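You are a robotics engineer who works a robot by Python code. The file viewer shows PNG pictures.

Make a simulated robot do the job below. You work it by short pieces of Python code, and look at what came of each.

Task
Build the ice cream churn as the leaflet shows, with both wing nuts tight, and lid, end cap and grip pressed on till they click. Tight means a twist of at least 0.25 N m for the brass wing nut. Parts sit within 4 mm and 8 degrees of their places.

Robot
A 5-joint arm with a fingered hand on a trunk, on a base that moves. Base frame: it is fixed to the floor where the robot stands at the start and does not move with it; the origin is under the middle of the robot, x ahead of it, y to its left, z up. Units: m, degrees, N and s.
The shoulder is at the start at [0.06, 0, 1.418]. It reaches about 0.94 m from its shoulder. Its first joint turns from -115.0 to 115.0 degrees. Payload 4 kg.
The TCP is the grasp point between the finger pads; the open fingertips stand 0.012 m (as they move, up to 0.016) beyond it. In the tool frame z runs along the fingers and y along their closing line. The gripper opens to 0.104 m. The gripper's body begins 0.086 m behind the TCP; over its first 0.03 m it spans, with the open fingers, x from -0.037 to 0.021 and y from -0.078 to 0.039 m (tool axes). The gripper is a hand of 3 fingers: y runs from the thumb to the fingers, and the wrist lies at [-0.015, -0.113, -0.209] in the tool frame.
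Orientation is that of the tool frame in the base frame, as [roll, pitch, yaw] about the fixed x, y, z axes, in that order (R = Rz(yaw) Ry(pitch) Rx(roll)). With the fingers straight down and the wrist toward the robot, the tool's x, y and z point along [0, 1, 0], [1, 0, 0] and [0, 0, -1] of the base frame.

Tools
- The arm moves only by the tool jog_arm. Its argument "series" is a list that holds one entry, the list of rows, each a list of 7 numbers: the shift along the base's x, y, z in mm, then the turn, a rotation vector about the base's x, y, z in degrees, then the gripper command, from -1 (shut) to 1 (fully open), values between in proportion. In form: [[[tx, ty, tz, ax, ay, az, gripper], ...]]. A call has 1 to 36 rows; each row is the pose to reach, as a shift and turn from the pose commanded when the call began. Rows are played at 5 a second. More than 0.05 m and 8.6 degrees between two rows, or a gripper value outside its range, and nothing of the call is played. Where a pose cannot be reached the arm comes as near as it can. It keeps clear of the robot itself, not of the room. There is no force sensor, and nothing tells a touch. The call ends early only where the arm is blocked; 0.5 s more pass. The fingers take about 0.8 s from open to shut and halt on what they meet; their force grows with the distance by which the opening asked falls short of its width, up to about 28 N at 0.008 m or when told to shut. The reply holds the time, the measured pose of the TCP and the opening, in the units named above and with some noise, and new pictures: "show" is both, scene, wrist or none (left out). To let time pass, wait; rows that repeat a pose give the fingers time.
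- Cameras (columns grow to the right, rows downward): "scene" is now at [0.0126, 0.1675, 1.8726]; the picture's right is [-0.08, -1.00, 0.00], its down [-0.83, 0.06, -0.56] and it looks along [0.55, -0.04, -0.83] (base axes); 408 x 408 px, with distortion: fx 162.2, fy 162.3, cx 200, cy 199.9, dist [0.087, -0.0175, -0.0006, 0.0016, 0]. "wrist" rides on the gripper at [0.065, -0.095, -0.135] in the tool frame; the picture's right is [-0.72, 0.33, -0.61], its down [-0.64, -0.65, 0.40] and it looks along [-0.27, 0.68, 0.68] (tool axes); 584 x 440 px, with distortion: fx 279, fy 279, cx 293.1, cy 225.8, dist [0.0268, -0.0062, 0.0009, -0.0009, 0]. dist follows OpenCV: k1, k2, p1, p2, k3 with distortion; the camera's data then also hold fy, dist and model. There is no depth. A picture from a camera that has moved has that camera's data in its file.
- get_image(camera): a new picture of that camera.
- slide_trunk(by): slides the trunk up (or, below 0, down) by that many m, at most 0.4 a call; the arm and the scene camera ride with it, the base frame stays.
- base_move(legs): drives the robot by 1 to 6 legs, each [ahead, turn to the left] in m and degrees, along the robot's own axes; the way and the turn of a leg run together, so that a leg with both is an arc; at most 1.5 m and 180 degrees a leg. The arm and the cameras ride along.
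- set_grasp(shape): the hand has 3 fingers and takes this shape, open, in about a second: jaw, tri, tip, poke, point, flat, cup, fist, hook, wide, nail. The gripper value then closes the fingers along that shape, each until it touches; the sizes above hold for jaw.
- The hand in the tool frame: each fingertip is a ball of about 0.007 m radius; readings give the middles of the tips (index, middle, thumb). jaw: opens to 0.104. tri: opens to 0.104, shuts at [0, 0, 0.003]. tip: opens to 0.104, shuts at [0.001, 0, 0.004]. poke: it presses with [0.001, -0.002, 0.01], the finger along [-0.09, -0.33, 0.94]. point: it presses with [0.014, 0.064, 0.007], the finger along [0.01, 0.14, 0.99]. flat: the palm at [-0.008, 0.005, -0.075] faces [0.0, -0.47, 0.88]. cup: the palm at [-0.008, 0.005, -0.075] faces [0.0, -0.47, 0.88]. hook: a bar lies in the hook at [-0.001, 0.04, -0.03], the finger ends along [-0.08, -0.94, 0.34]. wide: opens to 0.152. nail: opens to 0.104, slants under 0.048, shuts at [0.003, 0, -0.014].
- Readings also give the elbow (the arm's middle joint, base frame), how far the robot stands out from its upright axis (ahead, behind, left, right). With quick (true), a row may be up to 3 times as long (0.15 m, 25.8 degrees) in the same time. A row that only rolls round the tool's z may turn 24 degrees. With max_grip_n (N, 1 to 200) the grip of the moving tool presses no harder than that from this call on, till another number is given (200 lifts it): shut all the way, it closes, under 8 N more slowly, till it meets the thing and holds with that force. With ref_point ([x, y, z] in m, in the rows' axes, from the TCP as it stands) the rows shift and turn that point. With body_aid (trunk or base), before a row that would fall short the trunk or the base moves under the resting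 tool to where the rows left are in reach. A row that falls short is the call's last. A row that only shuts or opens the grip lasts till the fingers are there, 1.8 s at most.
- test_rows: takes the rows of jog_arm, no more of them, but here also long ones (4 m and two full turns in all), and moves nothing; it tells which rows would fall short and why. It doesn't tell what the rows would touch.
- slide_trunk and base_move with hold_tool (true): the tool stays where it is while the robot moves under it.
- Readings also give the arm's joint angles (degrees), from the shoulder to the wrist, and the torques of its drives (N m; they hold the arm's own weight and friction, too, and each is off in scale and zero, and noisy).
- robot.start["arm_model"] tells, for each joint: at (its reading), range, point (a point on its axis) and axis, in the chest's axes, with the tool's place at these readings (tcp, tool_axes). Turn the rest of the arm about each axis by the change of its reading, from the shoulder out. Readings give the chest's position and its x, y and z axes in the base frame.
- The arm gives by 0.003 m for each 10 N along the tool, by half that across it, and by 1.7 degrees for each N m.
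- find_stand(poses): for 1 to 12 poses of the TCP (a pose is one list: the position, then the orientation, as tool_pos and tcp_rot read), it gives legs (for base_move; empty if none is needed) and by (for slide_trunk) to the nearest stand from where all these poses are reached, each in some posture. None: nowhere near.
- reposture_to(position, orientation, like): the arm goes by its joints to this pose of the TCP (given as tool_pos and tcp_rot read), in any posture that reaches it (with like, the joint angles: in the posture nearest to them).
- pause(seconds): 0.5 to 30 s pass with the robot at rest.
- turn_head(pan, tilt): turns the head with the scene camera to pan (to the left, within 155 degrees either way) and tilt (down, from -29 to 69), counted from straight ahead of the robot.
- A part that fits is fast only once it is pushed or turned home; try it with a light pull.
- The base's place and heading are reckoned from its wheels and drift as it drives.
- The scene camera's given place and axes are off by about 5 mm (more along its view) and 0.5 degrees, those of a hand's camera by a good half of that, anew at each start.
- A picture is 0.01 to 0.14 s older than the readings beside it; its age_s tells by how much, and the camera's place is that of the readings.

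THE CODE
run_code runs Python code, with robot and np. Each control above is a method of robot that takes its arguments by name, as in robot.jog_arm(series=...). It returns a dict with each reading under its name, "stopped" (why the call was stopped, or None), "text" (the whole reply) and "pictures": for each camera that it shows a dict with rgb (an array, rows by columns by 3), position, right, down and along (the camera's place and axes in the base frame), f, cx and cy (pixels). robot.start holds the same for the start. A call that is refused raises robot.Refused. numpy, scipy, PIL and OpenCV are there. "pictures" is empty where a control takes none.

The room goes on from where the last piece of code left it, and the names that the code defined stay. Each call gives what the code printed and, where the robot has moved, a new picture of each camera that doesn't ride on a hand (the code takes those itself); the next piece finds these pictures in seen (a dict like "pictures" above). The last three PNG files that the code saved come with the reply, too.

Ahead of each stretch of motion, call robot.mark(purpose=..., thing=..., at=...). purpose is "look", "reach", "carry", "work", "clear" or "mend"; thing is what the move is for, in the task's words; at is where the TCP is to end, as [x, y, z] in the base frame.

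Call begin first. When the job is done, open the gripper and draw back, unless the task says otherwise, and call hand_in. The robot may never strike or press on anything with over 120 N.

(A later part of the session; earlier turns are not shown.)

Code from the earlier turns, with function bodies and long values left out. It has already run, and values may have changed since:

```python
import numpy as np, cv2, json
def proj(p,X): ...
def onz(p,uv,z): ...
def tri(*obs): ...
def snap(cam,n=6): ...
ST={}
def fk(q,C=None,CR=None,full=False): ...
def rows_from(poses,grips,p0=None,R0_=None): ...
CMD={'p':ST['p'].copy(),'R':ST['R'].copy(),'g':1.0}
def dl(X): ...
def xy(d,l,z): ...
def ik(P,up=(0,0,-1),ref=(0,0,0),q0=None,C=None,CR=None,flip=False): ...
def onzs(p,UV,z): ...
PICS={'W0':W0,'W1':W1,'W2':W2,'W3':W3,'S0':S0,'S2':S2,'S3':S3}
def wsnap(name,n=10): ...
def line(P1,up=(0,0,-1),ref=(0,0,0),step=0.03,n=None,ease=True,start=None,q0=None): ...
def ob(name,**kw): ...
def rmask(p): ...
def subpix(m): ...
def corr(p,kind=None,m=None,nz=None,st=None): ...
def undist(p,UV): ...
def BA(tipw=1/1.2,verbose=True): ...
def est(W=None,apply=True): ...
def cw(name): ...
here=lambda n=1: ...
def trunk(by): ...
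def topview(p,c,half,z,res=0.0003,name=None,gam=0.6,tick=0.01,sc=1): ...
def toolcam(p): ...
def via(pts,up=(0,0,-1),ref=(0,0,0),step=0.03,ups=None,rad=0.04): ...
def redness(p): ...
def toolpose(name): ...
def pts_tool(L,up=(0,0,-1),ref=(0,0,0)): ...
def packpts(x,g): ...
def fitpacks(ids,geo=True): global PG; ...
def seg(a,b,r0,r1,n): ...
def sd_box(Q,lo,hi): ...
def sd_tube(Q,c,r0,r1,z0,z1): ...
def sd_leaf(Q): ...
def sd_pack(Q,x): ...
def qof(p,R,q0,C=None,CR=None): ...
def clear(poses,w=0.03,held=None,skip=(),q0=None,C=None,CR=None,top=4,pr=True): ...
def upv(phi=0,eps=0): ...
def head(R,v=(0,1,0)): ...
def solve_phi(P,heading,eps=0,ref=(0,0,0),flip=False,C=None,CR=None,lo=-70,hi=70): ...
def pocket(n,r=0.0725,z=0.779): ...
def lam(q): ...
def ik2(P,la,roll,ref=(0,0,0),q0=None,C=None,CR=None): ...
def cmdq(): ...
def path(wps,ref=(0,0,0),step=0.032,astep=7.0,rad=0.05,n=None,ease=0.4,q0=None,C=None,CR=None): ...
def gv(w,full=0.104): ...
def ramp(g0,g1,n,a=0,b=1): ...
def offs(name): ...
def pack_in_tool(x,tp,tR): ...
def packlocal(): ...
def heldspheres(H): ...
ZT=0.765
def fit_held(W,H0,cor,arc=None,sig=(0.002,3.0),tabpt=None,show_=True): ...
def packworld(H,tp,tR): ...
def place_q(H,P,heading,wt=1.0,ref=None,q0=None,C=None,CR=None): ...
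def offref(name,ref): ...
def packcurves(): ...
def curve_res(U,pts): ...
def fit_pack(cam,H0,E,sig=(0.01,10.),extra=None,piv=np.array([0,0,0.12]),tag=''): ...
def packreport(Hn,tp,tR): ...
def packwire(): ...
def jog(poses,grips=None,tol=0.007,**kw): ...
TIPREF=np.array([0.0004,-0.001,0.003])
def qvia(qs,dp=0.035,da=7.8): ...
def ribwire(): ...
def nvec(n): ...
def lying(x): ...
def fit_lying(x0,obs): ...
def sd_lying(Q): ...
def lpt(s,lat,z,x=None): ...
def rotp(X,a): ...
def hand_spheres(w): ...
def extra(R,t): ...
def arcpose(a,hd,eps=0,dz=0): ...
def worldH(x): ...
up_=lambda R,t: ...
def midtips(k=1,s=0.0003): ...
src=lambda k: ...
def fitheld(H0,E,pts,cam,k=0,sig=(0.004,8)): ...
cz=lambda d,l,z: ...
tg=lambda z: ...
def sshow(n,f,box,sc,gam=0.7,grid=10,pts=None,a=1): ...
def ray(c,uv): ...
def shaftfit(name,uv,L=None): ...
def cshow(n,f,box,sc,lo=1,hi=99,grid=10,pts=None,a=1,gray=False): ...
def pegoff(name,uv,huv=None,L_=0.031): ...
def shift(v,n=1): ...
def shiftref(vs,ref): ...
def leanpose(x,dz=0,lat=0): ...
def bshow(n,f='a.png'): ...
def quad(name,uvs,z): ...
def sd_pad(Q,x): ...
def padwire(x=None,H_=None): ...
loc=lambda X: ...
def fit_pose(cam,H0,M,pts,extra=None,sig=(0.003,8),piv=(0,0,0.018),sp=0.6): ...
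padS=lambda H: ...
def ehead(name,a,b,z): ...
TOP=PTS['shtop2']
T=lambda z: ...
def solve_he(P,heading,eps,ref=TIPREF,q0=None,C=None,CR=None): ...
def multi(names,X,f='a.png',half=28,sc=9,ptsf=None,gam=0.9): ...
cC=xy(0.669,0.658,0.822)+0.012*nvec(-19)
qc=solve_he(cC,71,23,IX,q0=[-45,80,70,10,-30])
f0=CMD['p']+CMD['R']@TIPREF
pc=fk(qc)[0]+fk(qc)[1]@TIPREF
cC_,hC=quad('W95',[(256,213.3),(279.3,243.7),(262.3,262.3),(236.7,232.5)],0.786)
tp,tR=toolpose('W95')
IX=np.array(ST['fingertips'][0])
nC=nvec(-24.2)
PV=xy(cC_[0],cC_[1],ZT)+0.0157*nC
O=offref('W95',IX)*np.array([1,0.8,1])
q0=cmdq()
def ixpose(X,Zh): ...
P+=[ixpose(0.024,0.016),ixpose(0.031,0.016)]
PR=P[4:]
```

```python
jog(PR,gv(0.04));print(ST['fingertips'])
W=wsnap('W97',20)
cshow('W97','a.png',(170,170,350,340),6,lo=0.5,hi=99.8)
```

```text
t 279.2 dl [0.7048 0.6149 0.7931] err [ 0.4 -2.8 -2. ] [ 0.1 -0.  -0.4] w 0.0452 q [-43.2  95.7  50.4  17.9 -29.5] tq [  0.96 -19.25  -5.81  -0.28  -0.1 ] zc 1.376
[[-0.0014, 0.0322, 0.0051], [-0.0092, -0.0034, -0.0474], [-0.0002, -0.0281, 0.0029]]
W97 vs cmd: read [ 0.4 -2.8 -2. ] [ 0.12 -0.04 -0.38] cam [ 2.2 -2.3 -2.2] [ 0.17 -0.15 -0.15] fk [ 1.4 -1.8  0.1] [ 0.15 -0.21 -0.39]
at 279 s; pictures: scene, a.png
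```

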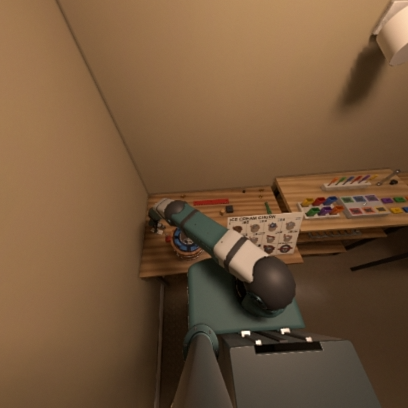

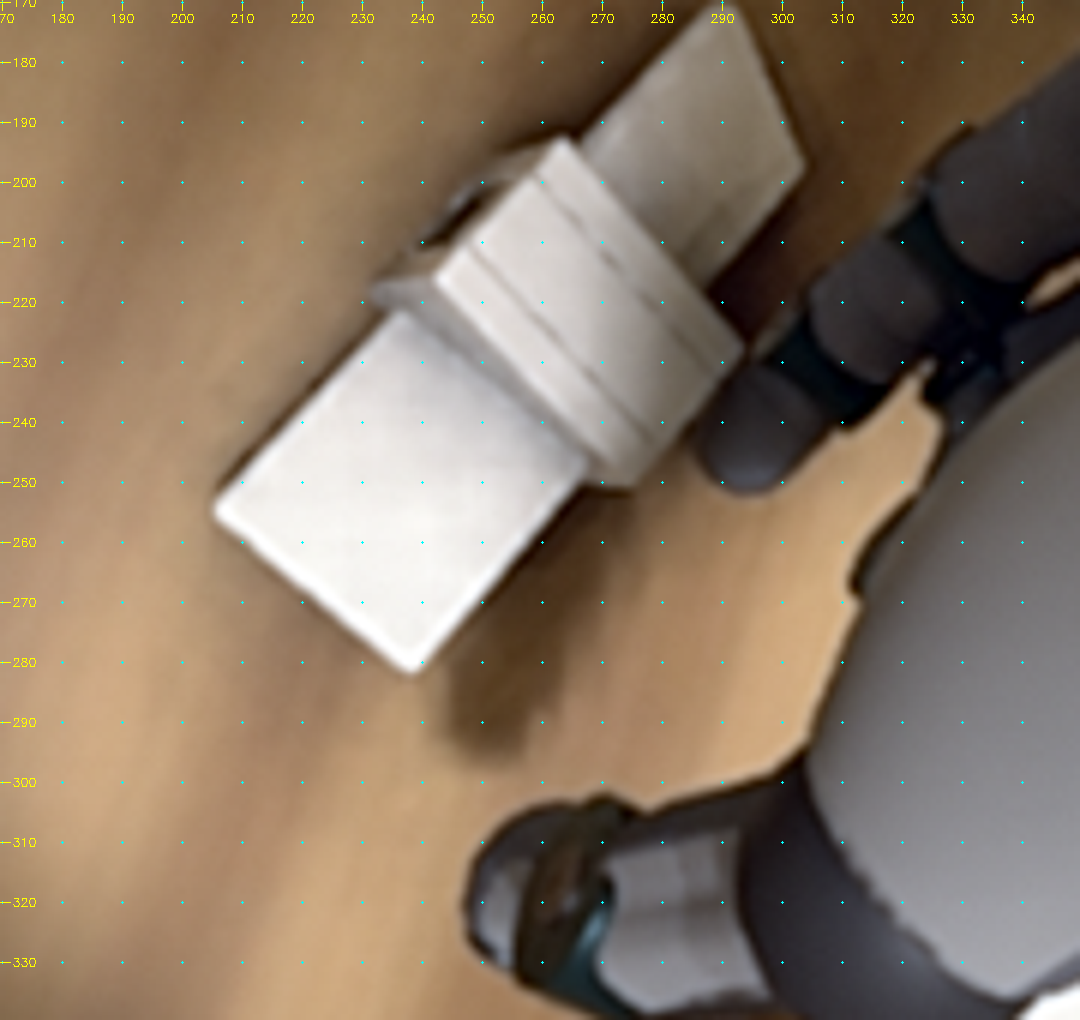

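```python
cC2,hC2=quad('W97',[(263.3,192),(293.7,228.5),(274,251),(242,216)],0.786)
print(cC2-cC_)
cC1,_=quad('W96',[(273,210.3),(297,243),(279,266),(251.7,232)],0.786)
tp,tR=toolpose('W97');print(dl(np.array(ST['fingertips'])@tR.T+tp))
tp,tR=toolpose('W96');t=dl(PICS['W96']['tips'][0]@tR.T+tp);v=xy(*t)-xy(cC_[0],cC_[1],ZT);print(t,v@nC,v@nvec(65.8))
```

```text
W97 c [0.6892 0.6466] sides [32.9 21.4 31.5 21.6] heading mod 90 65.7
[ 0.0188 -0.0084]
W96 c [0.669 0.655] sides [30.9 22.1 31.9 22.3] heading mod 90 66.3
[[0.719  0.6407 0.7759]
 [0.7143 0.6294 0.8387]
 [0.6967 0.5906 0.8011]]
[0.6809 0.6517 0.7907] 0.010947482710397699 0.001305633339179152
at 279 s; pictures: none, as the robot has not moved
```

```python
nR=nvec(155.7);PV=xy(cC2[0],cC2[1],ZT)+0.01575*nR
IX=np.array([0.0,0.036,0.004]);O=np.array([0.0008,-0.002,-0.001])
st=PV-0.048*nR+[0,0,0.0125]
qh=solve_he(st-O,12,23,IX,q0=[-43,95,55,10,35]);print(qh,lam(qh),solve_he.e)
i0=CMD['p']+CMD['R']@IX
P=path([(i0+[0,0,0.004]-0.004*nR,None,None),(st-O+[0,0,0.002],lam(qh),qh[4])],ref=IX,rad=0.004,astep=7.8);print(len(P));clear(P,0.06)
def hookpose(X,Zh):
    q,e_=ik2(PV+X*nR+[0,0,Zh]-O,lam(qh),qh[4],IX,q0=qh);assert e_<3e-4;return fk(q)
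clear([hookpose(-0.03,0.01),hookpose(-0.01,0.03),hookpose(0.012,0.04)],0.06,q0=qh)
jog(P,gv(0.06));print(ST['fingertips'])
W=wsnap('W98',20)
cshow('W98','a.png',(170,170,350,340),6,lo=0.5,hi=99.8)
tp,tR=toolpose('W98');t=np.array(ST['fingertips'][0])@tR.T+tp;v=t-PV;print(v@nR,v@nvec(65.7),v[2])
```

```text
[-41.735   92.7883  58.8808  12.0437  33.5656] 16.287182948476328 4.707301822766416e-12
10
clear: [('table', 18, 9, [0.001, 0.041, -0.01]), ('studL', 43, 0, [0.068, -0.103, -0.143]), ('lugs', 51, 0, [0.068, -0.103, -0.143]), ('wall', 52, 0, [-0.006, 0.014, -0.1])]
clear: [('table', 14, 0, [0.001, 0.041, -0.01]), ('studL', 36, 2, [-0.015, -0.092, -0.181]), ('wall', 41, 2, [0.068, -0.103, -0.143]), ('lugs', 54, 2, [-0.008, -0.052, -0.112])]
t 281.7 dl [0.6879 0.6264 0.7971] err [ 0.9 -1.7 -1.1] [ 0.2 -0.1 -0.2] w 0.059 q [-41.6  92.3  59.5  11.8  33.6] tq [  0.64 -19.01  -5.32  -0.32  -0.11] zc 1.3762
[[-0.0002, 0.0357, 0.0036], [-0.0092, -0.0034, -0.0474], [-0.0003, -0.038, 0.0032]]
W98 vs cmd: read [ 0.9 -1.7 -1.1] [ 0.17 -0.12 -0.19] cam [ 1.1 -3.1 -0.6] [-0.01 -0.1  -0.11] fk [ 1.2 -1.   0.4] [ 0.05 -0.07 -0.17]
-0.04902627110677635 -0.0010382509469925388 0.015379159400426001
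at 282 s; pictures: scene, a.png
```

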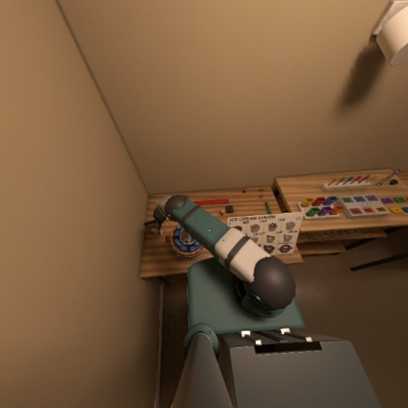

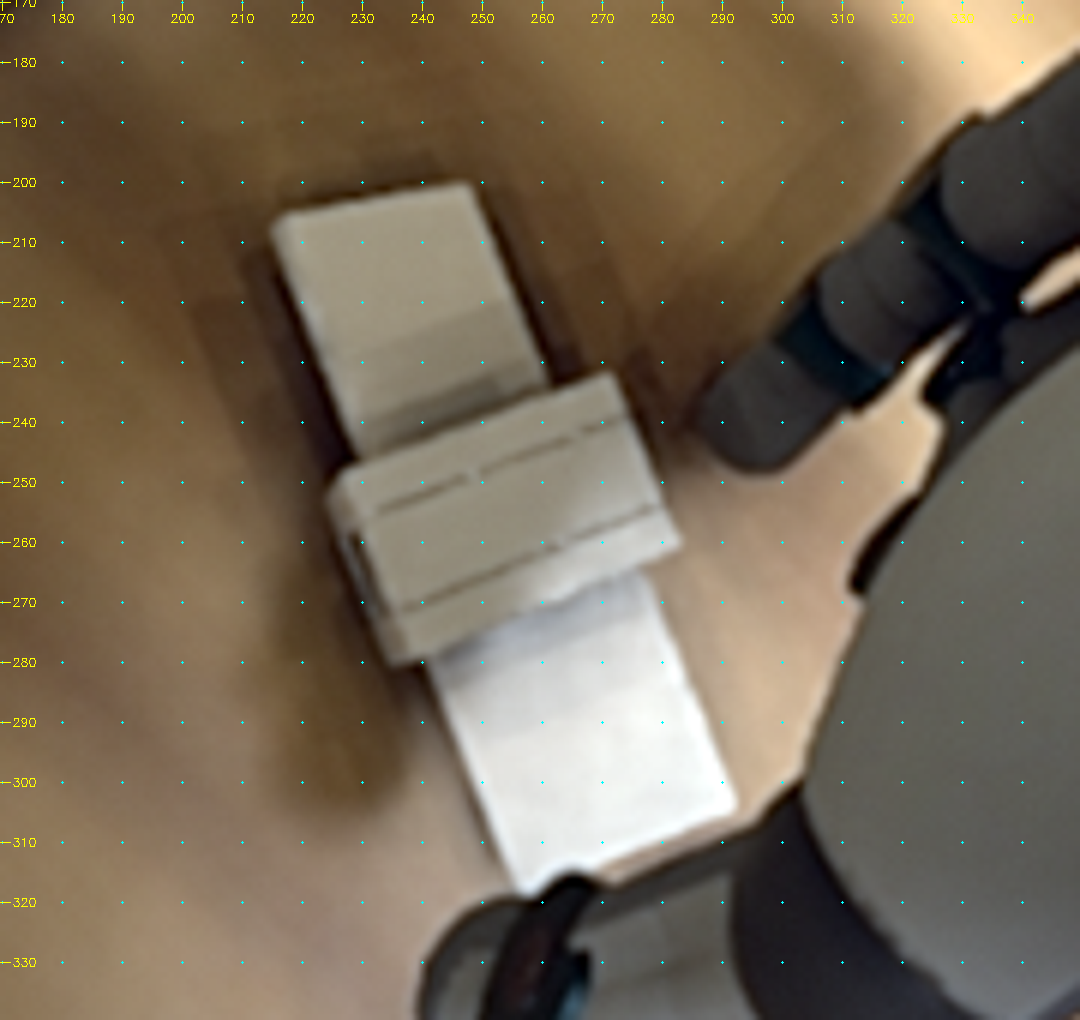

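```python
cC3,hC3=quad('W98',[(271.7,231.3),(283.7,260.7),(237.7,280),(226.7,248.3)],0.786)
nR=nvec(hC3+90);PV=xy(cC3[0],cC3[1],ZT)+0.01575*nR
IX=np.array(ST['fingertips'][0]);O=offref('W98',IX);O[2]=-0.0005;print(O)
P=[hookpose(-0.043,0.0112),hookpose(-0.036,0.010),hookpose(-0.032,0.0105)]
for th in (7,15,23,31,39,47,55,63,71):
    t=np.radians(th);P.append(hookpose(-0.0345*np.cos(t)+0.0105*np.sin(t)+0.003+0.006*th/60,0.0345*np.sin(t)+0.0105*np.cos(t)))
P+=[hookpose(0.012,0.040),hookpose(0.012,0.048)]
jog(P,gv(0.06));print(ST['fingertips'])
W=wsnap('W99',20)
cshow('W99','a.png',(170,170,350,340),6,lo=0.5,hi=99.8)
```

```text
W98 c [0.6893 0.6458] sides [22.  33.5 21.7 32.7] heading mod 90 65.7
[ 0.0011 -0.0032 -0.0005]
t 284.9 dl [0.6685 0.6627 0.8292] err [-0.8 -2.2 -1.6] [ 0.1 -0.  -0.5] w 0.0589 q [-45.4  88.2  61.6  13.8  33.8] tq [  0.77 -19.53  -5.25  -0.3   -0.1 ] zc 1.3762
[[-0.0002, 0.0357, 0.0036], [-0.0092, -0.0034, -0.0474], [-0.0003, -0.038, 0.0032]]
W99 vs cmd: read [-0.8 -2.2 -1.6] [ 0.09 -0.03 -0.51] cam [-0.2 -2.3 -1.4] [ 0.11 -0.08 -0.34] fk [ 0.4 -1.7 -0.6] [ 0.11 -0.07 -0.4 ]
at 285 s; pictures: scene, a.png
```

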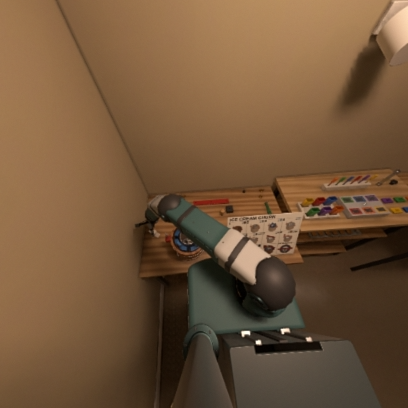

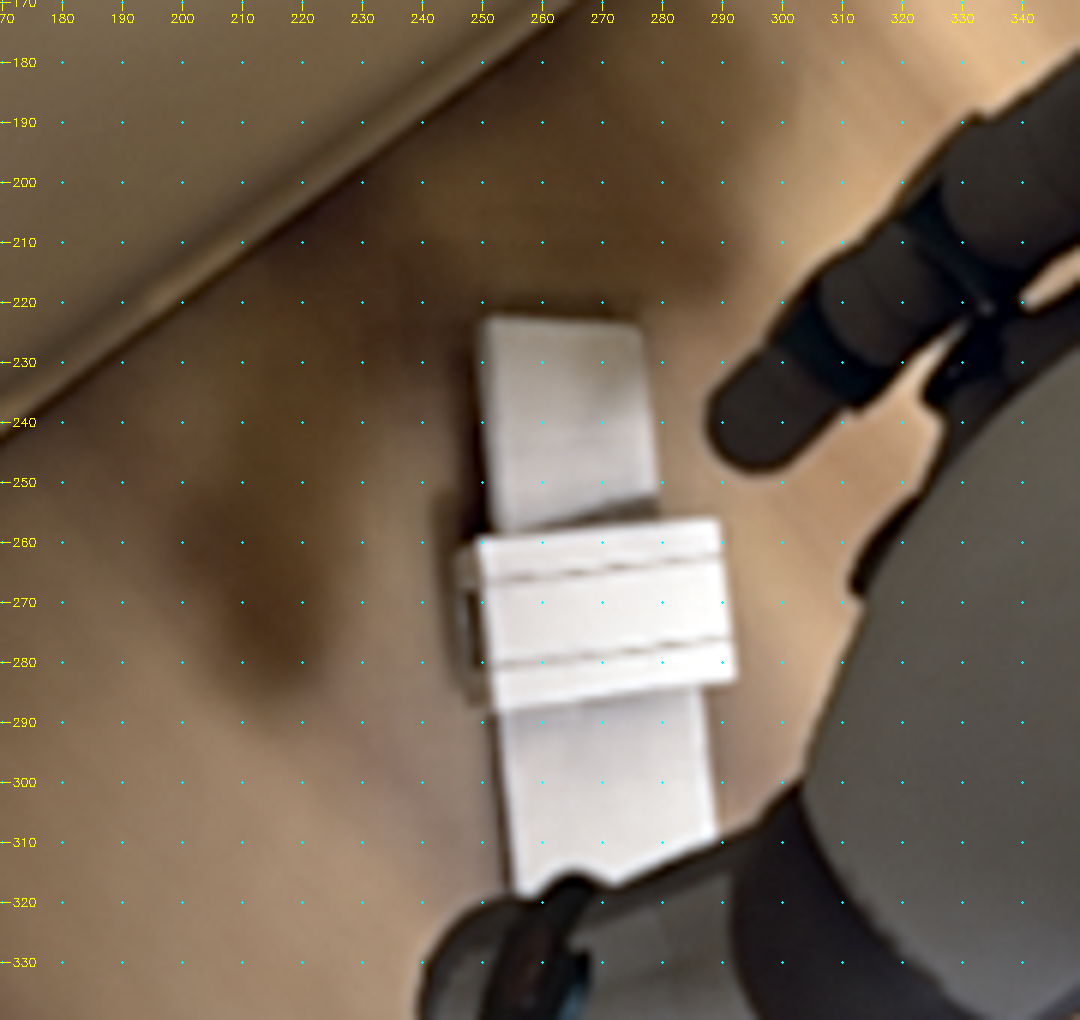

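```python
cC4,hC4=quad('W99',[(289.7,256),(292.7,283),(252.3,288.3),(249.3,259)],0.786)
site=np.array([0.487,0.632])
for la,ro in((16,34),(8,34),(4,20),(8,10)):
    P=[]
    for s in np.linspace(0,1,10):
        c_=cC4+(site-cC4)*s;q,e_=ik2(xy(c_[0],c_[1]+0.02*np.sin(np.pi*s),0.791),la,ro,IX);P.append(fk(q))
    print(la,ro,end=' ');clear(P,0.06,top=4)
g=xy(site[0],site[1],0.776)
for hd in(54,40,25,17,80,100,108):
    q=solve_he(g,hd,0,q0=[-60,90,90,-40,(62-hd)*1.2]);print(hd,q.round(1),round(lam(q),1),round(solve_he.e,2),'phi',round(np.degrees(np.arcsin(fk(q)[1][2,0])),1),end=' ');clear([fk(q)],0.10,q0=q,top=3)
    t=robot.test_rows(series=[rows_from([fk(q)],1)])['text'];print('   ',t[:160].replace('\n',' '))
```

```text
W99 c [0.6763 0.6638] sides [21.7 32.8 22.4 33.2] heading mod 90 53.1
16 34 clear: [('studL', 15, 4, [-0.015, -0.092, -0.181]), ('table', 28, 9, [0.001, 0.041, -0.01]), ('lugs', 32, 7, [-0.012, -0.02, -0.125]), ('wall', 33, 2, [0.068, -0.103, -0.143])]
8 34 clear: [('wall', 12, 2, [0.068, -0.103, -0.143]), ('table', 27, 9, [0.001, 0.041, -0.01]), ('studL', 36, 6, [-0.015, -0.092, -0.181]), ('lugs', 42, 8, [-0.012, -0.02, -0.125])]
4 20 clear: [('wall', 13, 2, [0.068, -0.103, -0.143]), ('table', 26, 9, [0.001, 0.041, -0.01]), ('studL', 48, 7, [-0.015, -0.092, -0.181]), ('lugs', 56, 8, [-0.014, -0.045, -0.139])]
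8 10 clear: [('table', 27, 9, [0.001, 0.041, -0.01]), ('wall', 32, 3, [-0.006, 0.014, -0.1]), ('studL', 41, 6, [-0.015, -0.092, -0.181]), ('lugs', 51, 7, [-0.008, -0.052, -0.112])]
54 [-60.1  89.3  95.  -41.5   6.3] 37.2 0.0 phi 3.8 clear: [('table', 16, 0, [0.001, 0.058, -0.01]), ('bucket', 29, 0, [-0.015, -0.07, -0.153]), ('pack1', 42, 0, [-0.015, -0.092, -0.181])]
    every row is in reach fingertips at the last pose, as now bent (base frame): [[0.659, 0.512, 0.773], [0.636, 0.477, 0.824], [0.602, 0.465, 0.774]]
40 [-59.   90.7  95.6 -45.5  22.6] 39.2 0.0 phi 14.1 clear: [('table', 15, 0, [0.001, 0.058, -0.01]), ('bucket', 16, 0, [-0.015, -0.07, -0.153]), ('pack1', 31, 0, [-0.015, -0.092, -0.181])]
    every row is in reach fingertips at the last pose, as now bent (base frame): [[0.664, 0.504, 0.773], [0.637, 0.468, 0.82], [0.597, 0.472, 0.774]]
25 [-58.   94.6  95.7 -55.4  41.5] 45.2 0.0 phi 28.0 clear: [('bucket', 2, 0, [-0.015, -0.092, -0.181]), ('table', 14, 0, [0.0, -0.058, -0.01]), ('lugs', 20, 0, [-0.006, 0.014, -0.1])]
    every row is in reach fingertips at the last pose, as now bent (base frame): [[0.667, 0.495, 0.773], [0.633, 0.457, 0.814], [0.594, 0.481, 0.774]]
17 [-57.7  99.   94.1 -64.4  52.9] 51.3 0.0 phi 38.5 clear: [('bucket', -2, 0, [-0.015, -0.092, -0.181]), ('table', 13, 0, [0.0, -0.058, -0.01]), ('lugs', 20, 0, [-0.006, 0.014, -0.1])]
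    would fall short: row 1 (row 1: the arm can't take that pose from this posture; short by 0.132 m and 27.0 degrees; another posture of the arm reaches the last p
80 [-62.6  89.5  95.4 -44.3 -23.3] 39.4 0.0 phi -14.6 clear: [('table', 15, 0, [0.001, 0.058, -0.01]), ('wall', 40, 0, [0.003, 0.061, -0.035]), ('bucket', 43, 0, [-0.015, -0.092, -0.181])]
    every row is in reach fingertips at the last pose, as now bent (base frame): [[0.646, 0.522, 0.773], [0.626, 0.487, 0.825], [0.615, 0.455, 0.774]]
100 [-64.7  93.7  96.1 -58.2 -47.9] 48.4 0.0 phi -33.7 clear: [('table', 13, 0, [0.001, 0.058, -0.01]), ('bucket', 42, 0, [-0.015, -0.092, -0.181]), ('wall', 46, 0, [0.003, 0.061, -0.035])]
    would fall short: row 1 (row 1: the arm can't take that pose from this posture; short by 0.162 m and 86.0 degrees; another posture of the arm reaches the last p
108 [-65.6  98.5  94.6 -69.2 -59.5] 56.1 0.0 phi -45.7 clear: [('table', 11, 0, [0.001, 0.058, -0.01]), ('bucket', 42, 0, [-0.015, -0.092, -0.181]), ('wall', 51, 0, [0.001, 0.058, -0.01])]
    would fall short: row 1 (row 1: the arm can't take that pose from this posture; short by 0.176 m and 105.0 degrees; another posture of the arm reaches the last
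at 285 s; pictures: scene
```

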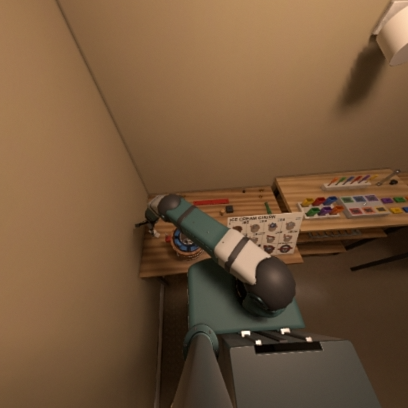

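```python
import inspect
W=wsnap('W100')
from PIL import Image
Image.fromarray(np.clip(W['rgb'],0,255).astype(np.uint8)).resize((1168,880),Image.LANCZOS).save('w.png')
S=snap('scene',10)
Image.fromarray(np.clip(S['rgb'],0,255).astype(np.uint8)).resize((1224,1224),Image.LANCZOS).save('s.png')
import os
print([f for f in os.listdir('.') if f.endswith('png')][:100])
print(ST.keys())
```

```text
W100 vs cmd: read [-0.8 -2.2 -1.6] [ 0.09 -0.03 -0.51] cam [-0.2 -2.3 -1.4] [ 0.11 -0.08 -0.34] fk [ 0.4 -1.7 -0.6] [ 0.11 -0.07 -0.4 ]
['l1.png', 's3.png', 's0.png', 'w2.png', 'w8.png', 'w12.png', 'leaf.png', 'l2.png', 'a.png', 'l3.png', 'w9.png', 'w6.png', 'c.png', 's.png', 'w10.png', 'w.png', 'w4.png', 's2.png', 'w7.png', 's1.png', 't2.png', 'w5.png', 'w0.png', 'w3.png', 'w1.png', 'b.png']
dict_keys(['tool_pos', 'tcp_rot', 'width', 'joint angles', 'joint torques', 'chest position', 'chest axes', 'robot x, y, heading', 'fingertips', 'clock', 'shape', 'p', 'R', 'q', 'C', 'CR'])
at 285 s; pictures: w.png, s.png
```

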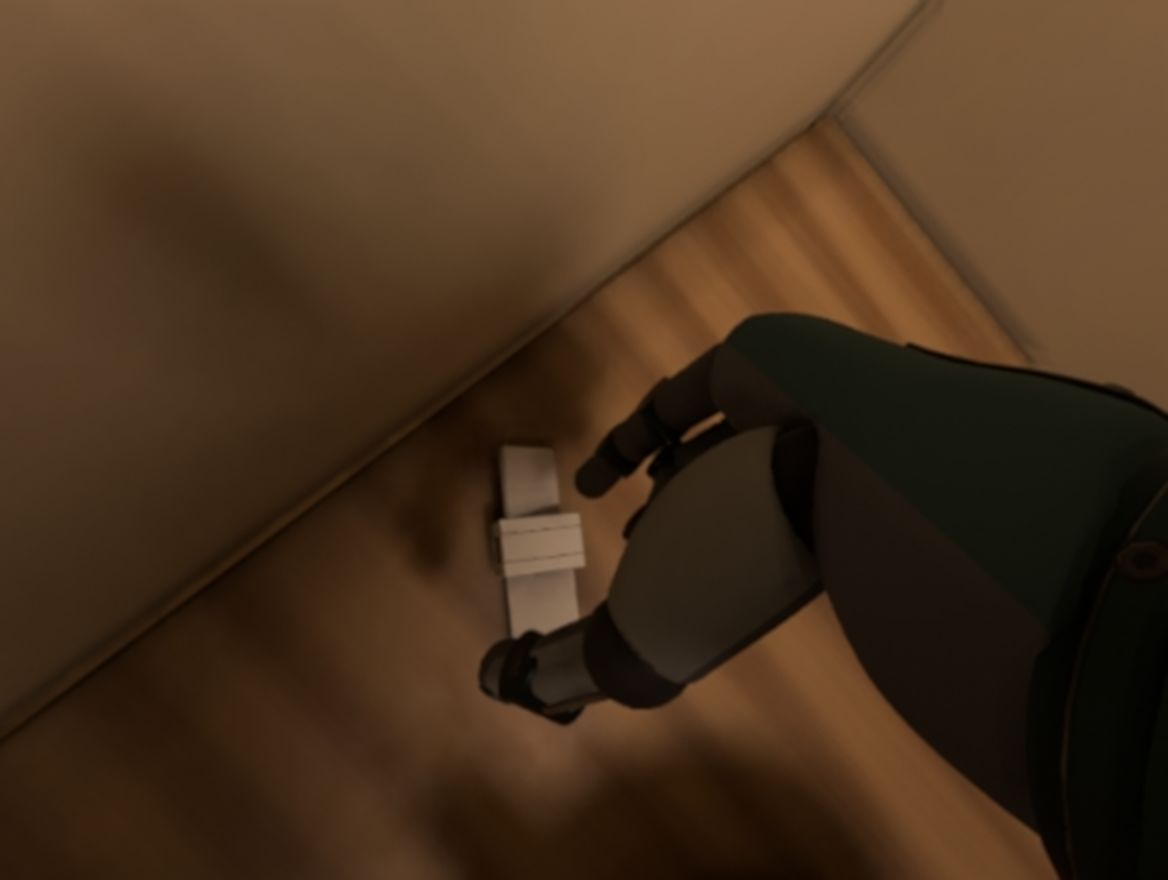

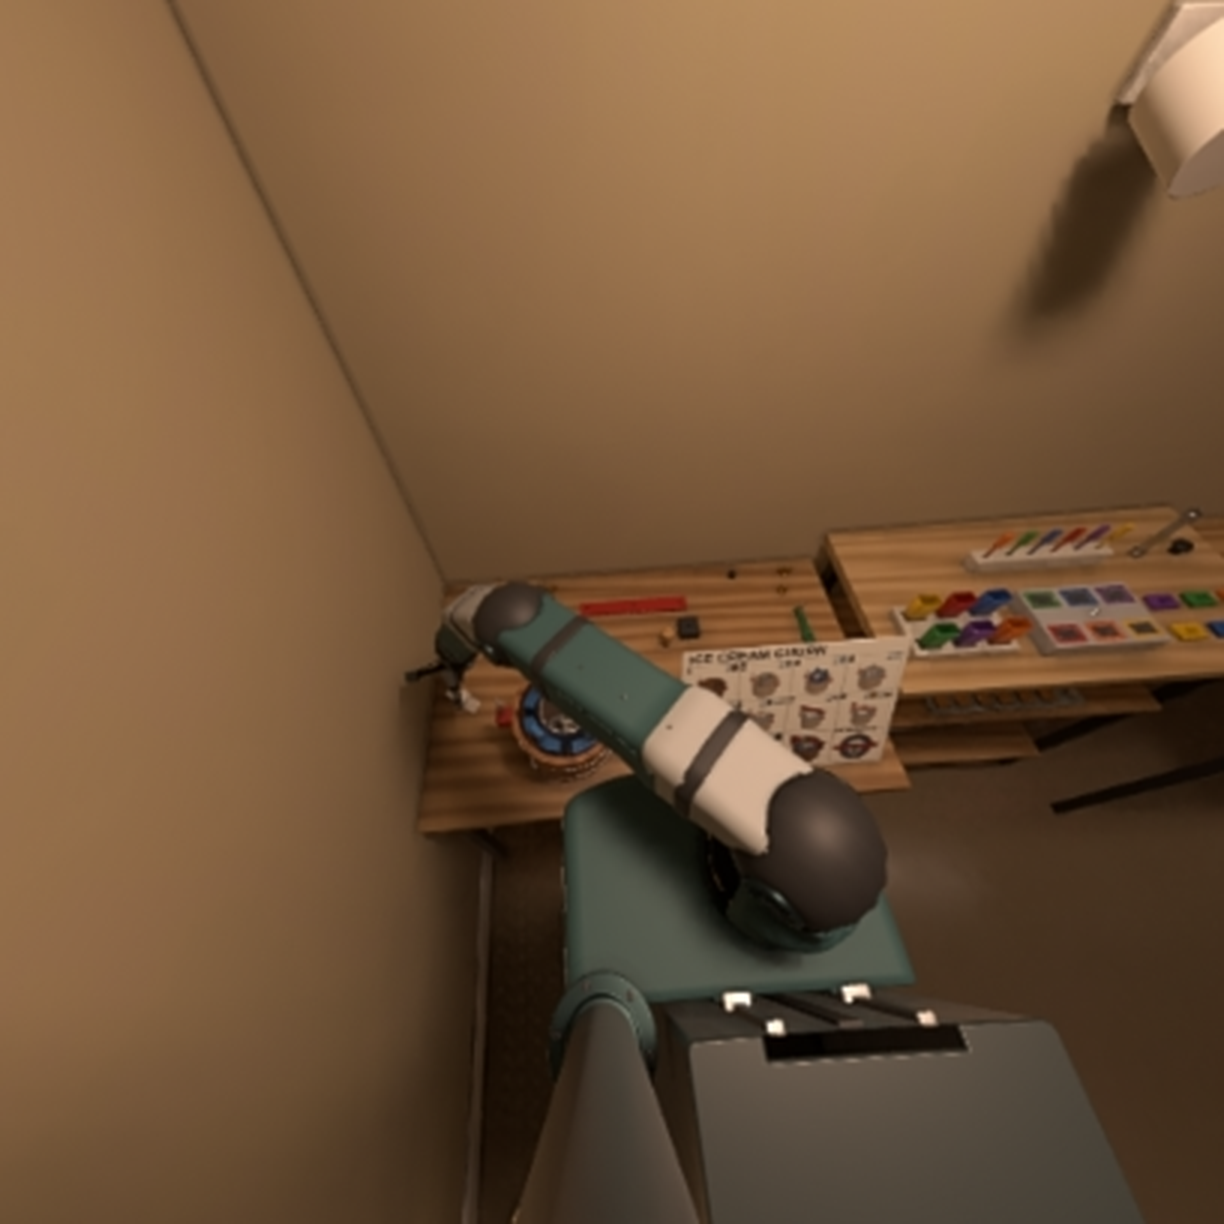

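View leaf.png

```text
The path leaf.png is not an absolute path, it should start with `/`. Maybe you meant /leaf.png?
```

View /workdir/runs/start0/leaf.png

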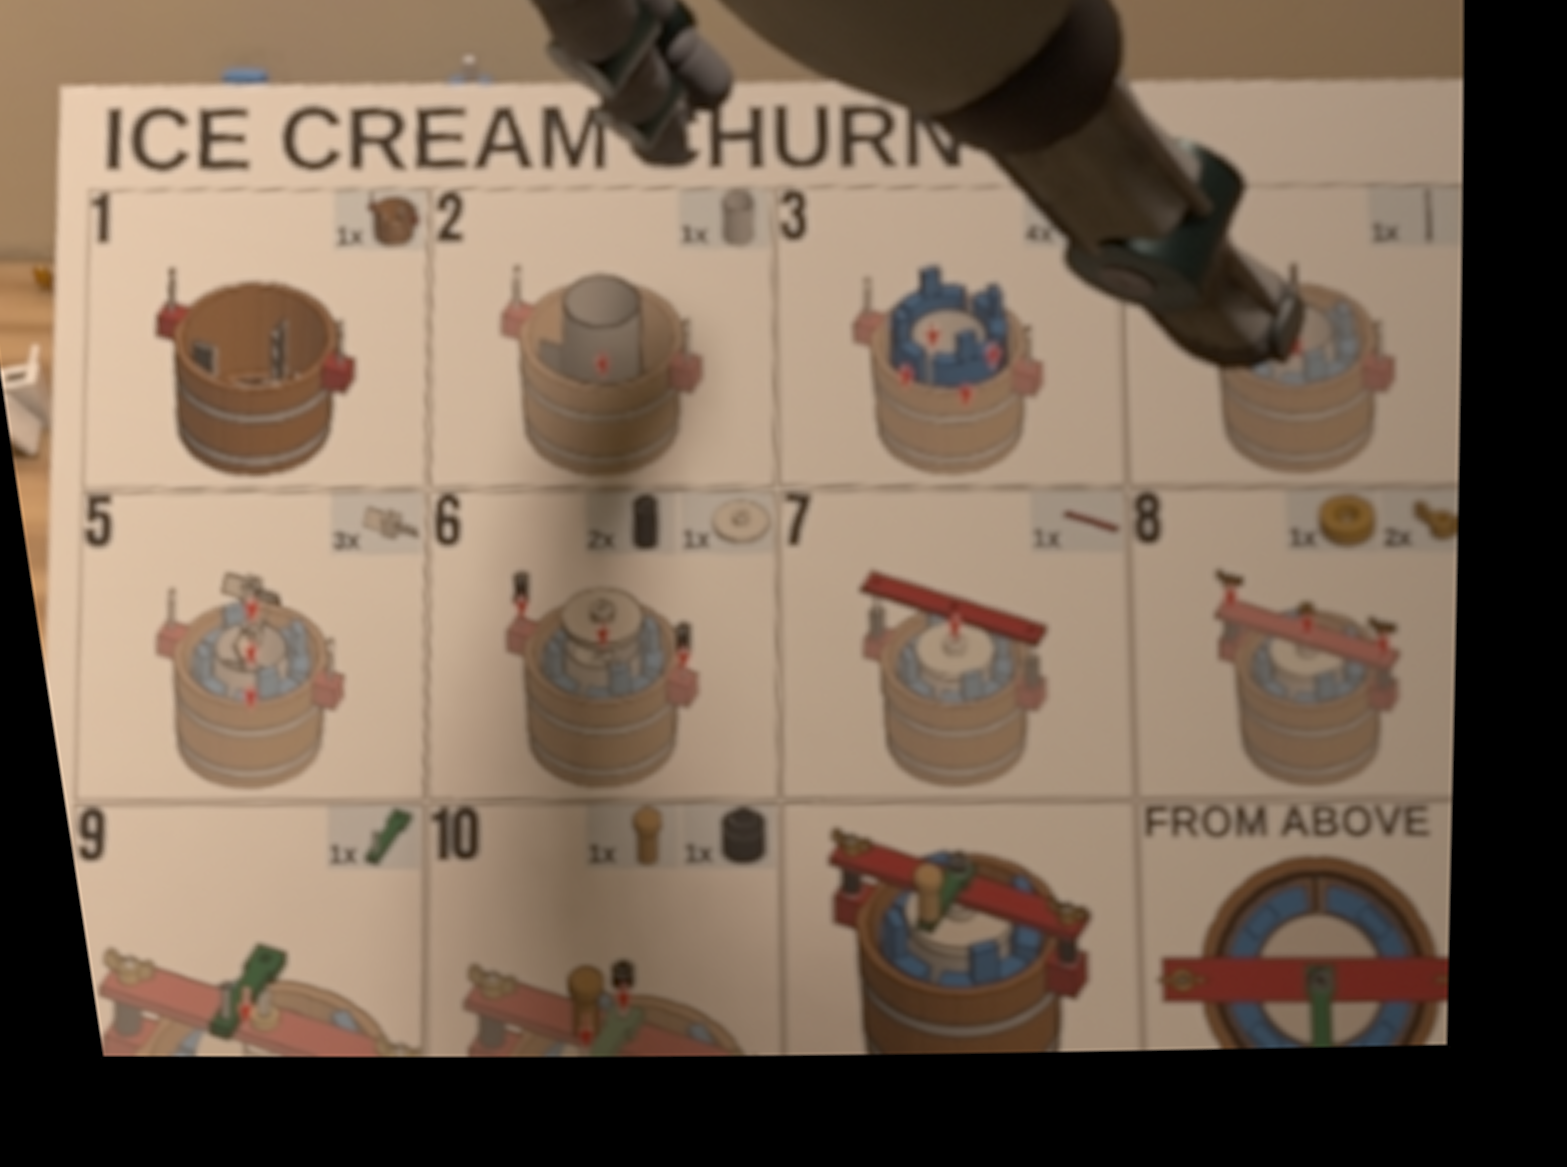

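```python
import re
print(ST['C'],dl(ST['C']),ST['robot x, y, heading'])
cC4,hC4=quad('W100',[(289.7,256),(292.7,283),(252.3,288.3),(249.3,259)],0.786)
g=xy(cC4[0],cC4[1],0.776)
for hd in(53,46,40,34,28):
    q=solve_he(g,hd,0,q0=[-45,90,70,-20,(47-hd)*1.2]);print(hd,q.round(1),round(lam(q),1),round(solve_he.e,2),'phi',round(np.degrees(np.arcsin(fk(q)[1][2,0])),1),end=' ');clear([fk(q)],0.10,q0=q,top=3)
T=TOP.copy();print(dl(T))
for ph in(-45,-55,-65,-75,-85,-95):
    for zc in (0.975,):
        q,e=ik(np.array([T[0],T[1],zc]),upv(ph,0),TIPREF,q0=[-33,70,120,-80,ph]);p,R=fk(q)
        print(ph,q.round(1),round(lam(q),1),round(e,4),'head',round(head(R),1),'wrist',dl(fk(q,full=True)[2][3]).round(3),end=' ');clear([fk(q)],0.085,q0=q,top=3,skip=('shaft',))
        t=robot.test_rows(series=[rows_from([fk(q)],1)])['text'];print('   ',t[:420].replace('\n',' '))
```

```text
[0.2541 0.166  1.3762] [0.2044 0.2243 1.3762] [0.2497, 0.1667, -15.3]
W100 c [0.6763 0.6638] sides [21.7 32.8 22.4 33.2] heading mod 90 53.1
53 [-47.1  95.   65.  -17.4  -8.7] 37.3 0.0 phi -5.3 clear: [('studL', -14, 0, [-0.015, -0.113, -0.209]), ('table', 16, 0, [0.001, 0.058, -0.01]), ('wall', 18, 0, [0.003, 0.061, -0.035])]
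46 [-46.6  95.1  65.  -17.1  -0.6] 37.0 0.0 phi -0.4 clear: [('studL', -14, 0, [-0.015, -0.113, -0.209]), ('table', 16, 0, [0.001, 0.058, -0.01]), ('lugs', 20, 0, [-0.015, -0.092, -0.181])]
40 [-46.2  95.2  65.3 -17.7   6.4] 37.2 0.0 phi 3.8 clear: [('studL', -16, 0, [-0.015, -0.113, -0.209]), ('table', 16, 0, [0.001, 0.058, -0.01]), ('lugs', 18, 0, [-0.015, -0.092, -0.181])]
34 [-45.8  95.3  65.9 -19.   13.4] 37.8 0.0 phi 8.2 clear: [('studL', -19, 0, [-0.015, -0.113, -0.209]), ('lugs', 14, 0, [-0.015, -0.092, -0.181]), ('table', 16, 0, [0.001, 0.058, -0.01])]
28 [-45.4  95.6  66.8 -21.2  20.6] 38.8 0.0 phi 12.7 clear: [('studL', -23, 0, [-0.015, -0.113, -0.209]), ('lugs', 8, 0, [-0.015, -0.092, -0.181]), ('table', 15, 0, [0.001, 0.058, -0.01])]
[0.5741 0.4277 0.9958]
-45 [-38.3  68.6 139.9 -84.1 -58.9] 55.6 0.0 head 80.4 wrist [0.418 0.34  1.136] clear: [('pack4', 41, 0, [0.0, -0.051, -0.01]), ('pack1', 47, 0, [0.001, 0.052, -0.01]), ('pack3', 51, 0, [0.001, 0.052, -0.01])]
    would fall short: row 1 (row 1: the arm can't take that pose from this posture; short by 0.276 m and 89.0 degrees; another posture of the arm reaches the last pose; with body_aid the robot looks for a place from which the rows are in reach) fingertips at the last pose, as now bent (base frame): [[0.679, 0.302, 0.973], [0.636, 0.278, 1.015], [0.648, 0.235, 0.973]]
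-55 [-39.   75.5 138.2 -96.4 -67.1] 62.7 0.0 head 85.3 wrist [0.4   0.329 1.109] clear: [('pack4', 40, 0, [0.0, -0.051, -0.01]), ('pack1', 42, 0, [0.002, 0.054, -0.022]), ('can', 49, 0, [0.001, 0.052, -0.01])]
    would fall short: row 1 (row 1: the arm can't take that pose from this posture; short by 0.282 m and 100.0 degrees; another posture of the arm reaches the last pose; with body_aid the robot looks for a place from which the rows are in reach) fingertips at the last pose, as now bent (base frame): [[0.677, 0.303, 0.973], [0.629, 0.278, 1.01], [0.651, 0.234, 0.974]]
-65 [ -39.5   82.6  134.9 -107.8  -74.3] 70.3 0.0 head 88.7 wrist [0.386 0.319 1.079] clear: [('pack1', 37, 0, [0.002, 0.054, -0.022]), ('pack4', 38, 0, [0.0, -0.053, -0.023]), ('can', 47, 0, [0.001, 0.052, -0.01])]
    would fall short: row 1 (row 1: the arm can't take that pose from this posture; short by 0.279 m and 109.0 degrees; another posture of the arm reaches the last pose; with body_aid the robot looks for a place from which the rows are in reach) fingertips at the last pose, as now bent (base frame): [[0.674, 0.304, 0.973], [0.623, 0.277, 1.003], [0.653, 0.233, 0.974]]
-75 [ -39.9   87.8  131.4 -115.   -80.8] 75.9 0.0399 head 90.9 wrist [0.378 0.314 1.054] clear: [('pack1', 31, 0, [0.002, 0.054, -0.022]), ('pack4', 36, 0, [0.0, -0.053, -0.023]), ('can', 44, 0, [0.001, 0.052, -0.01])]
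    would fall short: row 1 (row 1: the arm can't take that pose from this posture; short by 0.286 m and 119.0 degrees; another posture of the arm reaches the last pose; with body_aid the robot looks for a place from which the rows are in reach) fingertips at the last pose, as now bent (base frame): [[0.674, 0.305, 0.973], [0.62, 0.277, 0.997], [0.656, 0.233, 0.974]]
-85 [ -40.2   88.5  130.2 -115.   -86.8] 76.3 0.1756 head 92.3 wrist [0.379 0.316 1.048] clear: [('pack1', 24, 0, [0.003, 0.057, -0.035]), ('pack4', 38, 0, [0.0, -0.055, -0.035]), ('can', 39, 0, [0.001, 0.052, -0.01])]
    would fall short: row 1 (row 1: the arm can't take that pose from this posture; short by 0.284 m and 123.0 degrees; another posture of the arm reaches the last pose; with body_aid the robot looks for a place from which the rows are in reach) fingertips at the last pose, as now bent (base frame): [[0.676, 0.306, 0.97], [0.622, 0.279, 0.993], [0.66, 0.234, 0.977]]
-95 [ -40.4   89.2  129.  -115.   -92.7] 76.7 0.311 head 93.4 wrist [0.38  0.318 1.042] clear: [('pack1', 17, 0, [0.003, 0.057, -0.035]), ('can', 34, 0, [0.001, 0.052, -0.01]), ('pack4', 37, 0, [-0.001, -0.042, -0.075])]
    would fall short: row 1 (row 1: the arm can't take that pose from this posture; short by 0.281 m and 128.0 degrees; another posture of the arm reaches the last pose; with body_aid the robot looks for a place from which the rows are in reach) fingertips at the last pose, as now bent (base frame): [[0.679, 0.307, 0.966], [0.624, 0.281, 0.99], [0.664, 0.236, 0.979]]
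at 285 s; pictures: scene
```

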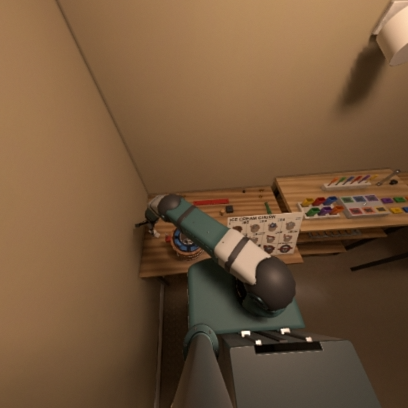

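```python
for site in ([0.487,0.632],[0.485,0.65],[0.485,0.665],[0.50,0.66],[0.52,0.665]):
    g=xy(site[0],site[1],0.7745)
    for hd in(53,42,34):
        q=solve_he(g,hd,0,q0=[-60,90,90,-40,(62-hd)*1.2]);print(site,hd,q.round(1),round(lam(q),1),'phi',round(np.degrees(np.arcsin(fk(q)[1][2,0])),1),end=' ');clear([fk(q)],0.10,q0=q,top=3,skip=('table',))
site=np.array([0.487,0.655])
for la,r0,r1 in((16,34,34),(12,20,45),(8,10,10),(8,10,45),(8,20,55),(10,25,60)):
    P=[]
    for s in np.linspace(0,1,12):
        c_=cC4+(site-cC4)*s;q,e_=ik2(xy(c_[0],c_[1]+0.012*np.sin(np.pi*s),0.791),la,r0+(r1-r0)*s,IX);P.append(fk(q))
    print(la,r0,r1,end=' ');clear(P,0.06,top=4)
```

```text
[0.487, 0.632] 53 [-60.   89.6  94.8 -41.6   7.5] 37.2 phi 4.5 clear: [('bucket', 27, 0, [-0.015, -0.07, -0.153]), ('pack1', 41, 0, [-0.015, -0.092, -0.181]), ('lugs', 46, 0, [-0.012, -0.02, -0.125])]
[0.487, 0.632] 42 [-59.1  90.7  95.2 -44.7  20.3] 38.8 phi 12.5 clear: [('bucket', 18, 0, [-0.015, -0.07, -0.153]), ('pack1', 32, 0, [-0.015, -0.092, -0.181]), ('lugs', 35, 0, [-0.012, -0.02, -0.125])]
[0.487, 0.632] 34 [-58.5  92.1  95.5 -48.6  29.9] 41.0 phi 19.1 clear: [('bucket', 10, 0, [-0.015, -0.07, -0.153]), ('pack1', 27, 0, [-0.015, -0.092, -0.181]), ('lugs', 29, 0, [-0.012, -0.02, -0.125])]
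[0.485, 0.65] 53 [-61.2  89.8  92.3 -39.4   9. ] 37.3 phi 5.4 clear: [('wall', 36, 0, [0.003, 0.061, -0.035]), ('bucket', 38, 0, [-0.015, -0.092, -0.181]), ('pack1', 51, 0, [-0.015, -0.113, -0.209])]
[0.485, 0.65] 42 [-60.4  90.9  92.8 -42.8  21.9] 39.1 phi 13.6 clear: [('bucket', 28, 0, [-0.015, -0.092, -0.181]), ('pack1', 42, 0, [-0.015, -0.113, -0.209]), ('lugs', 43, 0, [-0.012, -0.02, -0.125])]
[0.485, 0.65] 34 [-59.8  92.4  93.2 -47.1  31.6] 41.5 phi 20.3 clear: [('bucket', 19, 0, [-0.015, -0.092, -0.181]), ('pack1', 35, 0, [-0.015, -0.113, -0.209]), ('lugs', 35, 0, [-0.012, -0.02, -0.125])]
[0.485, 0.665] 53 [-62.   90.1  89.9 -37.4  10. ] 37.4 phi 6.0 clear: [('wall', 21, 0, [0.003, 0.061, -0.035]), ('bucket', 46, 0, [-0.015, -0.092, -0.181]), ('lugs', 58, 0, [-0.014, -0.045, -0.139])]
[0.485, 0.665] 42 [-61.2  91.2  90.5 -41.   22.9] 39.3 phi 14.3 clear: [('wall', 33, 0, [0.003, 0.061, -0.035]), ('bucket', 35, 0, [-0.015, -0.092, -0.181]), ('pack1', 48, 0, [-0.015, -0.113, -0.209])]
[0.485, 0.665] 34 [-60.7  92.7  91.  -45.5  32.8] 41.9 phi 21.2 clear: [('bucket', 25, 0, [-0.015, -0.092, -0.181]), ('pack1', 40, 0, [-0.015, -0.113, -0.209]), ('lugs', 41, 0, [-0.012, -0.02, -0.125])]
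[0.5, 0.66] 53 [-60.4  90.   89.4 -36.7   7.9] 37.3 phi 4.8 clear: [('wall', 25, 0, [0.003, 0.061, -0.035]), ('bucket', 39, 0, [-0.015, -0.092, -0.181]), ('lugs', 46, 0, [-0.014, -0.045, -0.139])]
[0.5, 0.66] 42 [-59.5  91.   90.  -39.8  20.8] 38.9 phi 12.9 clear: [('bucket', 28, 0, [-0.015, -0.092, -0.181]), ('lugs', 36, 0, [-0.014, -0.045, -0.139]), ('wall', 37, 0, [0.003, 0.061, -0.035])]
[0.5, 0.66] 34 [-59.   92.3  90.5 -43.9  30.5] 41.2 phi 19.5 clear: [('bucket', 18, 0, [-0.015, -0.092, -0.181]), ('lugs', 30, 0, [-0.012, -0.02, -0.125]), ('pack1', 31, 0, [-0.015, -0.113, -0.209])]
[0.52, 0.665] 53 [-58.9  90.3  86.7 -34.1   6. ] 37.2 phi 3.6 clear: [('wall', 20, 0, [0.003, 0.061, -0.035]), ('lugs', 33, 0, [-0.015, -0.07, -0.153]), ('bucket', 36, 0, [-0.015, -0.092, -0.181])]
[0.52, 0.665] 42 [-58.   91.1  87.3 -36.9  18.8] 38.5 phi 11.6 clear: [('bucket', 25, 0, [-0.015, -0.092, -0.181]), ('lugs', 25, 0, [-0.014, -0.045, -0.139]), ('wall', 32, 0, [0.003, 0.061, -0.035])]
[0.52, 0.665] 34 [-57.5  92.2  87.9 -40.7  28.5] 40.6 phi 18.1 clear: [('bucket', 15, 0, [-0.015, -0.092, -0.181]), ('lugs', 18, 0, [-0.014, -0.045, -0.139]), ('pack1', 27, 0, [-0.015, -0.113, -0.209])]
16 34 34 clear: [('studL', 17, 4, [-0.015, -0.092, -0.181]), ('table', 28, 11, [0.001, 0.041, -0.01]), ('wall', 33, 2, [0.068, -0.103, -0.143]), ('lugs', 41, 7, [-0.014, -0.045, -0.139])]
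12 20 45 clear: [('wall', 27, 5, [0.068, -0.103, -0.143]), ('table', 27, 11, [0.001, 0.041, -0.01]), ('studL', 30, 5, [-0.015, -0.092, -0.181]), ('lugs', 47, 8, [-0.014, -0.045, -0.139])]
8 10 10 clear: [('table', 27, 11, [0.001, 0.041, -0.01]), ('wall', 30, 5, [-0.006, 0.014, -0.1]), ('studL', 47, 6, [-0.015, -0.092, -0.181]), ('lugs', 59, 7, [-0.008, -0.052, -0.112])]
8 10 45 clear: [('wall', 20, 6, [0.068, -0.103, -0.143]), ('table', 27, 11, [0.001, 0.041, -0.01]), ('studL', 42, 6, [-0.015, -0.092, -0.181]), ('lugs', 55, 10, [-0.012, -0.02, -0.125])]
8 20 55 clear: [('wall', 12, 5, [0.068, -0.103, -0.143]), ('table', 26, 11, [0.001, 0.041, -0.01]), ('studL', 40, 6, [-0.015, -0.092, -0.181]), ('lugs', 49, 9, [-0.012, -0.02, -0.125])]
10 25 60 clear: [('wall', 15, 5, [0.068, -0.103, -0.143]), ('table', 27, 11, [0.001, 0.041, -0.01]), ('studL', 34, 6, [-0.015, -0.092, -0.181]), ('lugs', 43, 9, [-0.012, -0.02, -0.125])]
at 285 s; pictures: none, as the robot has not moved
```

```python
site=np.array([0.490,0.657])
O=offref('W100',IX);print(O)
O[2]=-0.001
robot.mark(purpose='mend',thing='paddle',at=list(map(float,xy(site[0],site[1],0.79))))
P=path([(xy(cC4[0],cC4[1],0.812)-O,12.5,24),(xy(cC4[0],cC4[1],0.797)-O,12,22)],ref=IX,rad=0.02,step=0.025);print(len(P));clear(P,0.06)
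jog(P,gv(0.06));print(ST['fingertips'])
W=wsnap('W101',12)
tp,tR=toolpose('W101');t=dl(np.array(ST['fingertips'][0])@tR.T+tp);print(t,t[:2]-cC4)
cshow('W101','a.png',(200,140,380,310),6,lo=0.5,hi=99.8,pts=proj(cw('W101'),[xy(*cC4,0.786),xy(t[0],t[1],0.786)]))
```

```text
[-0.0002 -0.0024 -0.0013]
2
clear: [('wall', 28, 0, [0.068, -0.103, -0.143]), ('table', 35, 1, [0.001, 0.041, -0.01]), ('studL', 65, 1, [-0.015, -0.092, -0.181]), ('lugs', 72, 1, [0.0, -0.047, -0.035])]
t 285.8 dl [0.6494 0.6493 0.8146] err [ 0.  -3.5 -2.2] [-0.1 -0.1  0.1] w 0.0589 q [-46.4  90.1  59.3  18.6  21.7] tq [  0.1  -19.83  -5.57  -0.34  -0.08] zc 1.3762
[[-0.0002, 0.0357, 0.0036], [-0.0092, -0.0034, -0.0474], [-0.0003, -0.038, 0.0032]]
W101 vs cmd: read [ 0.  -3.5 -2.2] [-0.05 -0.06  0.05] cam [ 0.6 -2.7 -2.2] [ 0.02 -0.2   0.21] fk [ 0.1 -2.3 -0.6] [-0.05 -0.02  0.11]
[0.6772 0.6639 0.7959] [0.0009 0.0001]
at 286 s; pictures: scene, a.png
```

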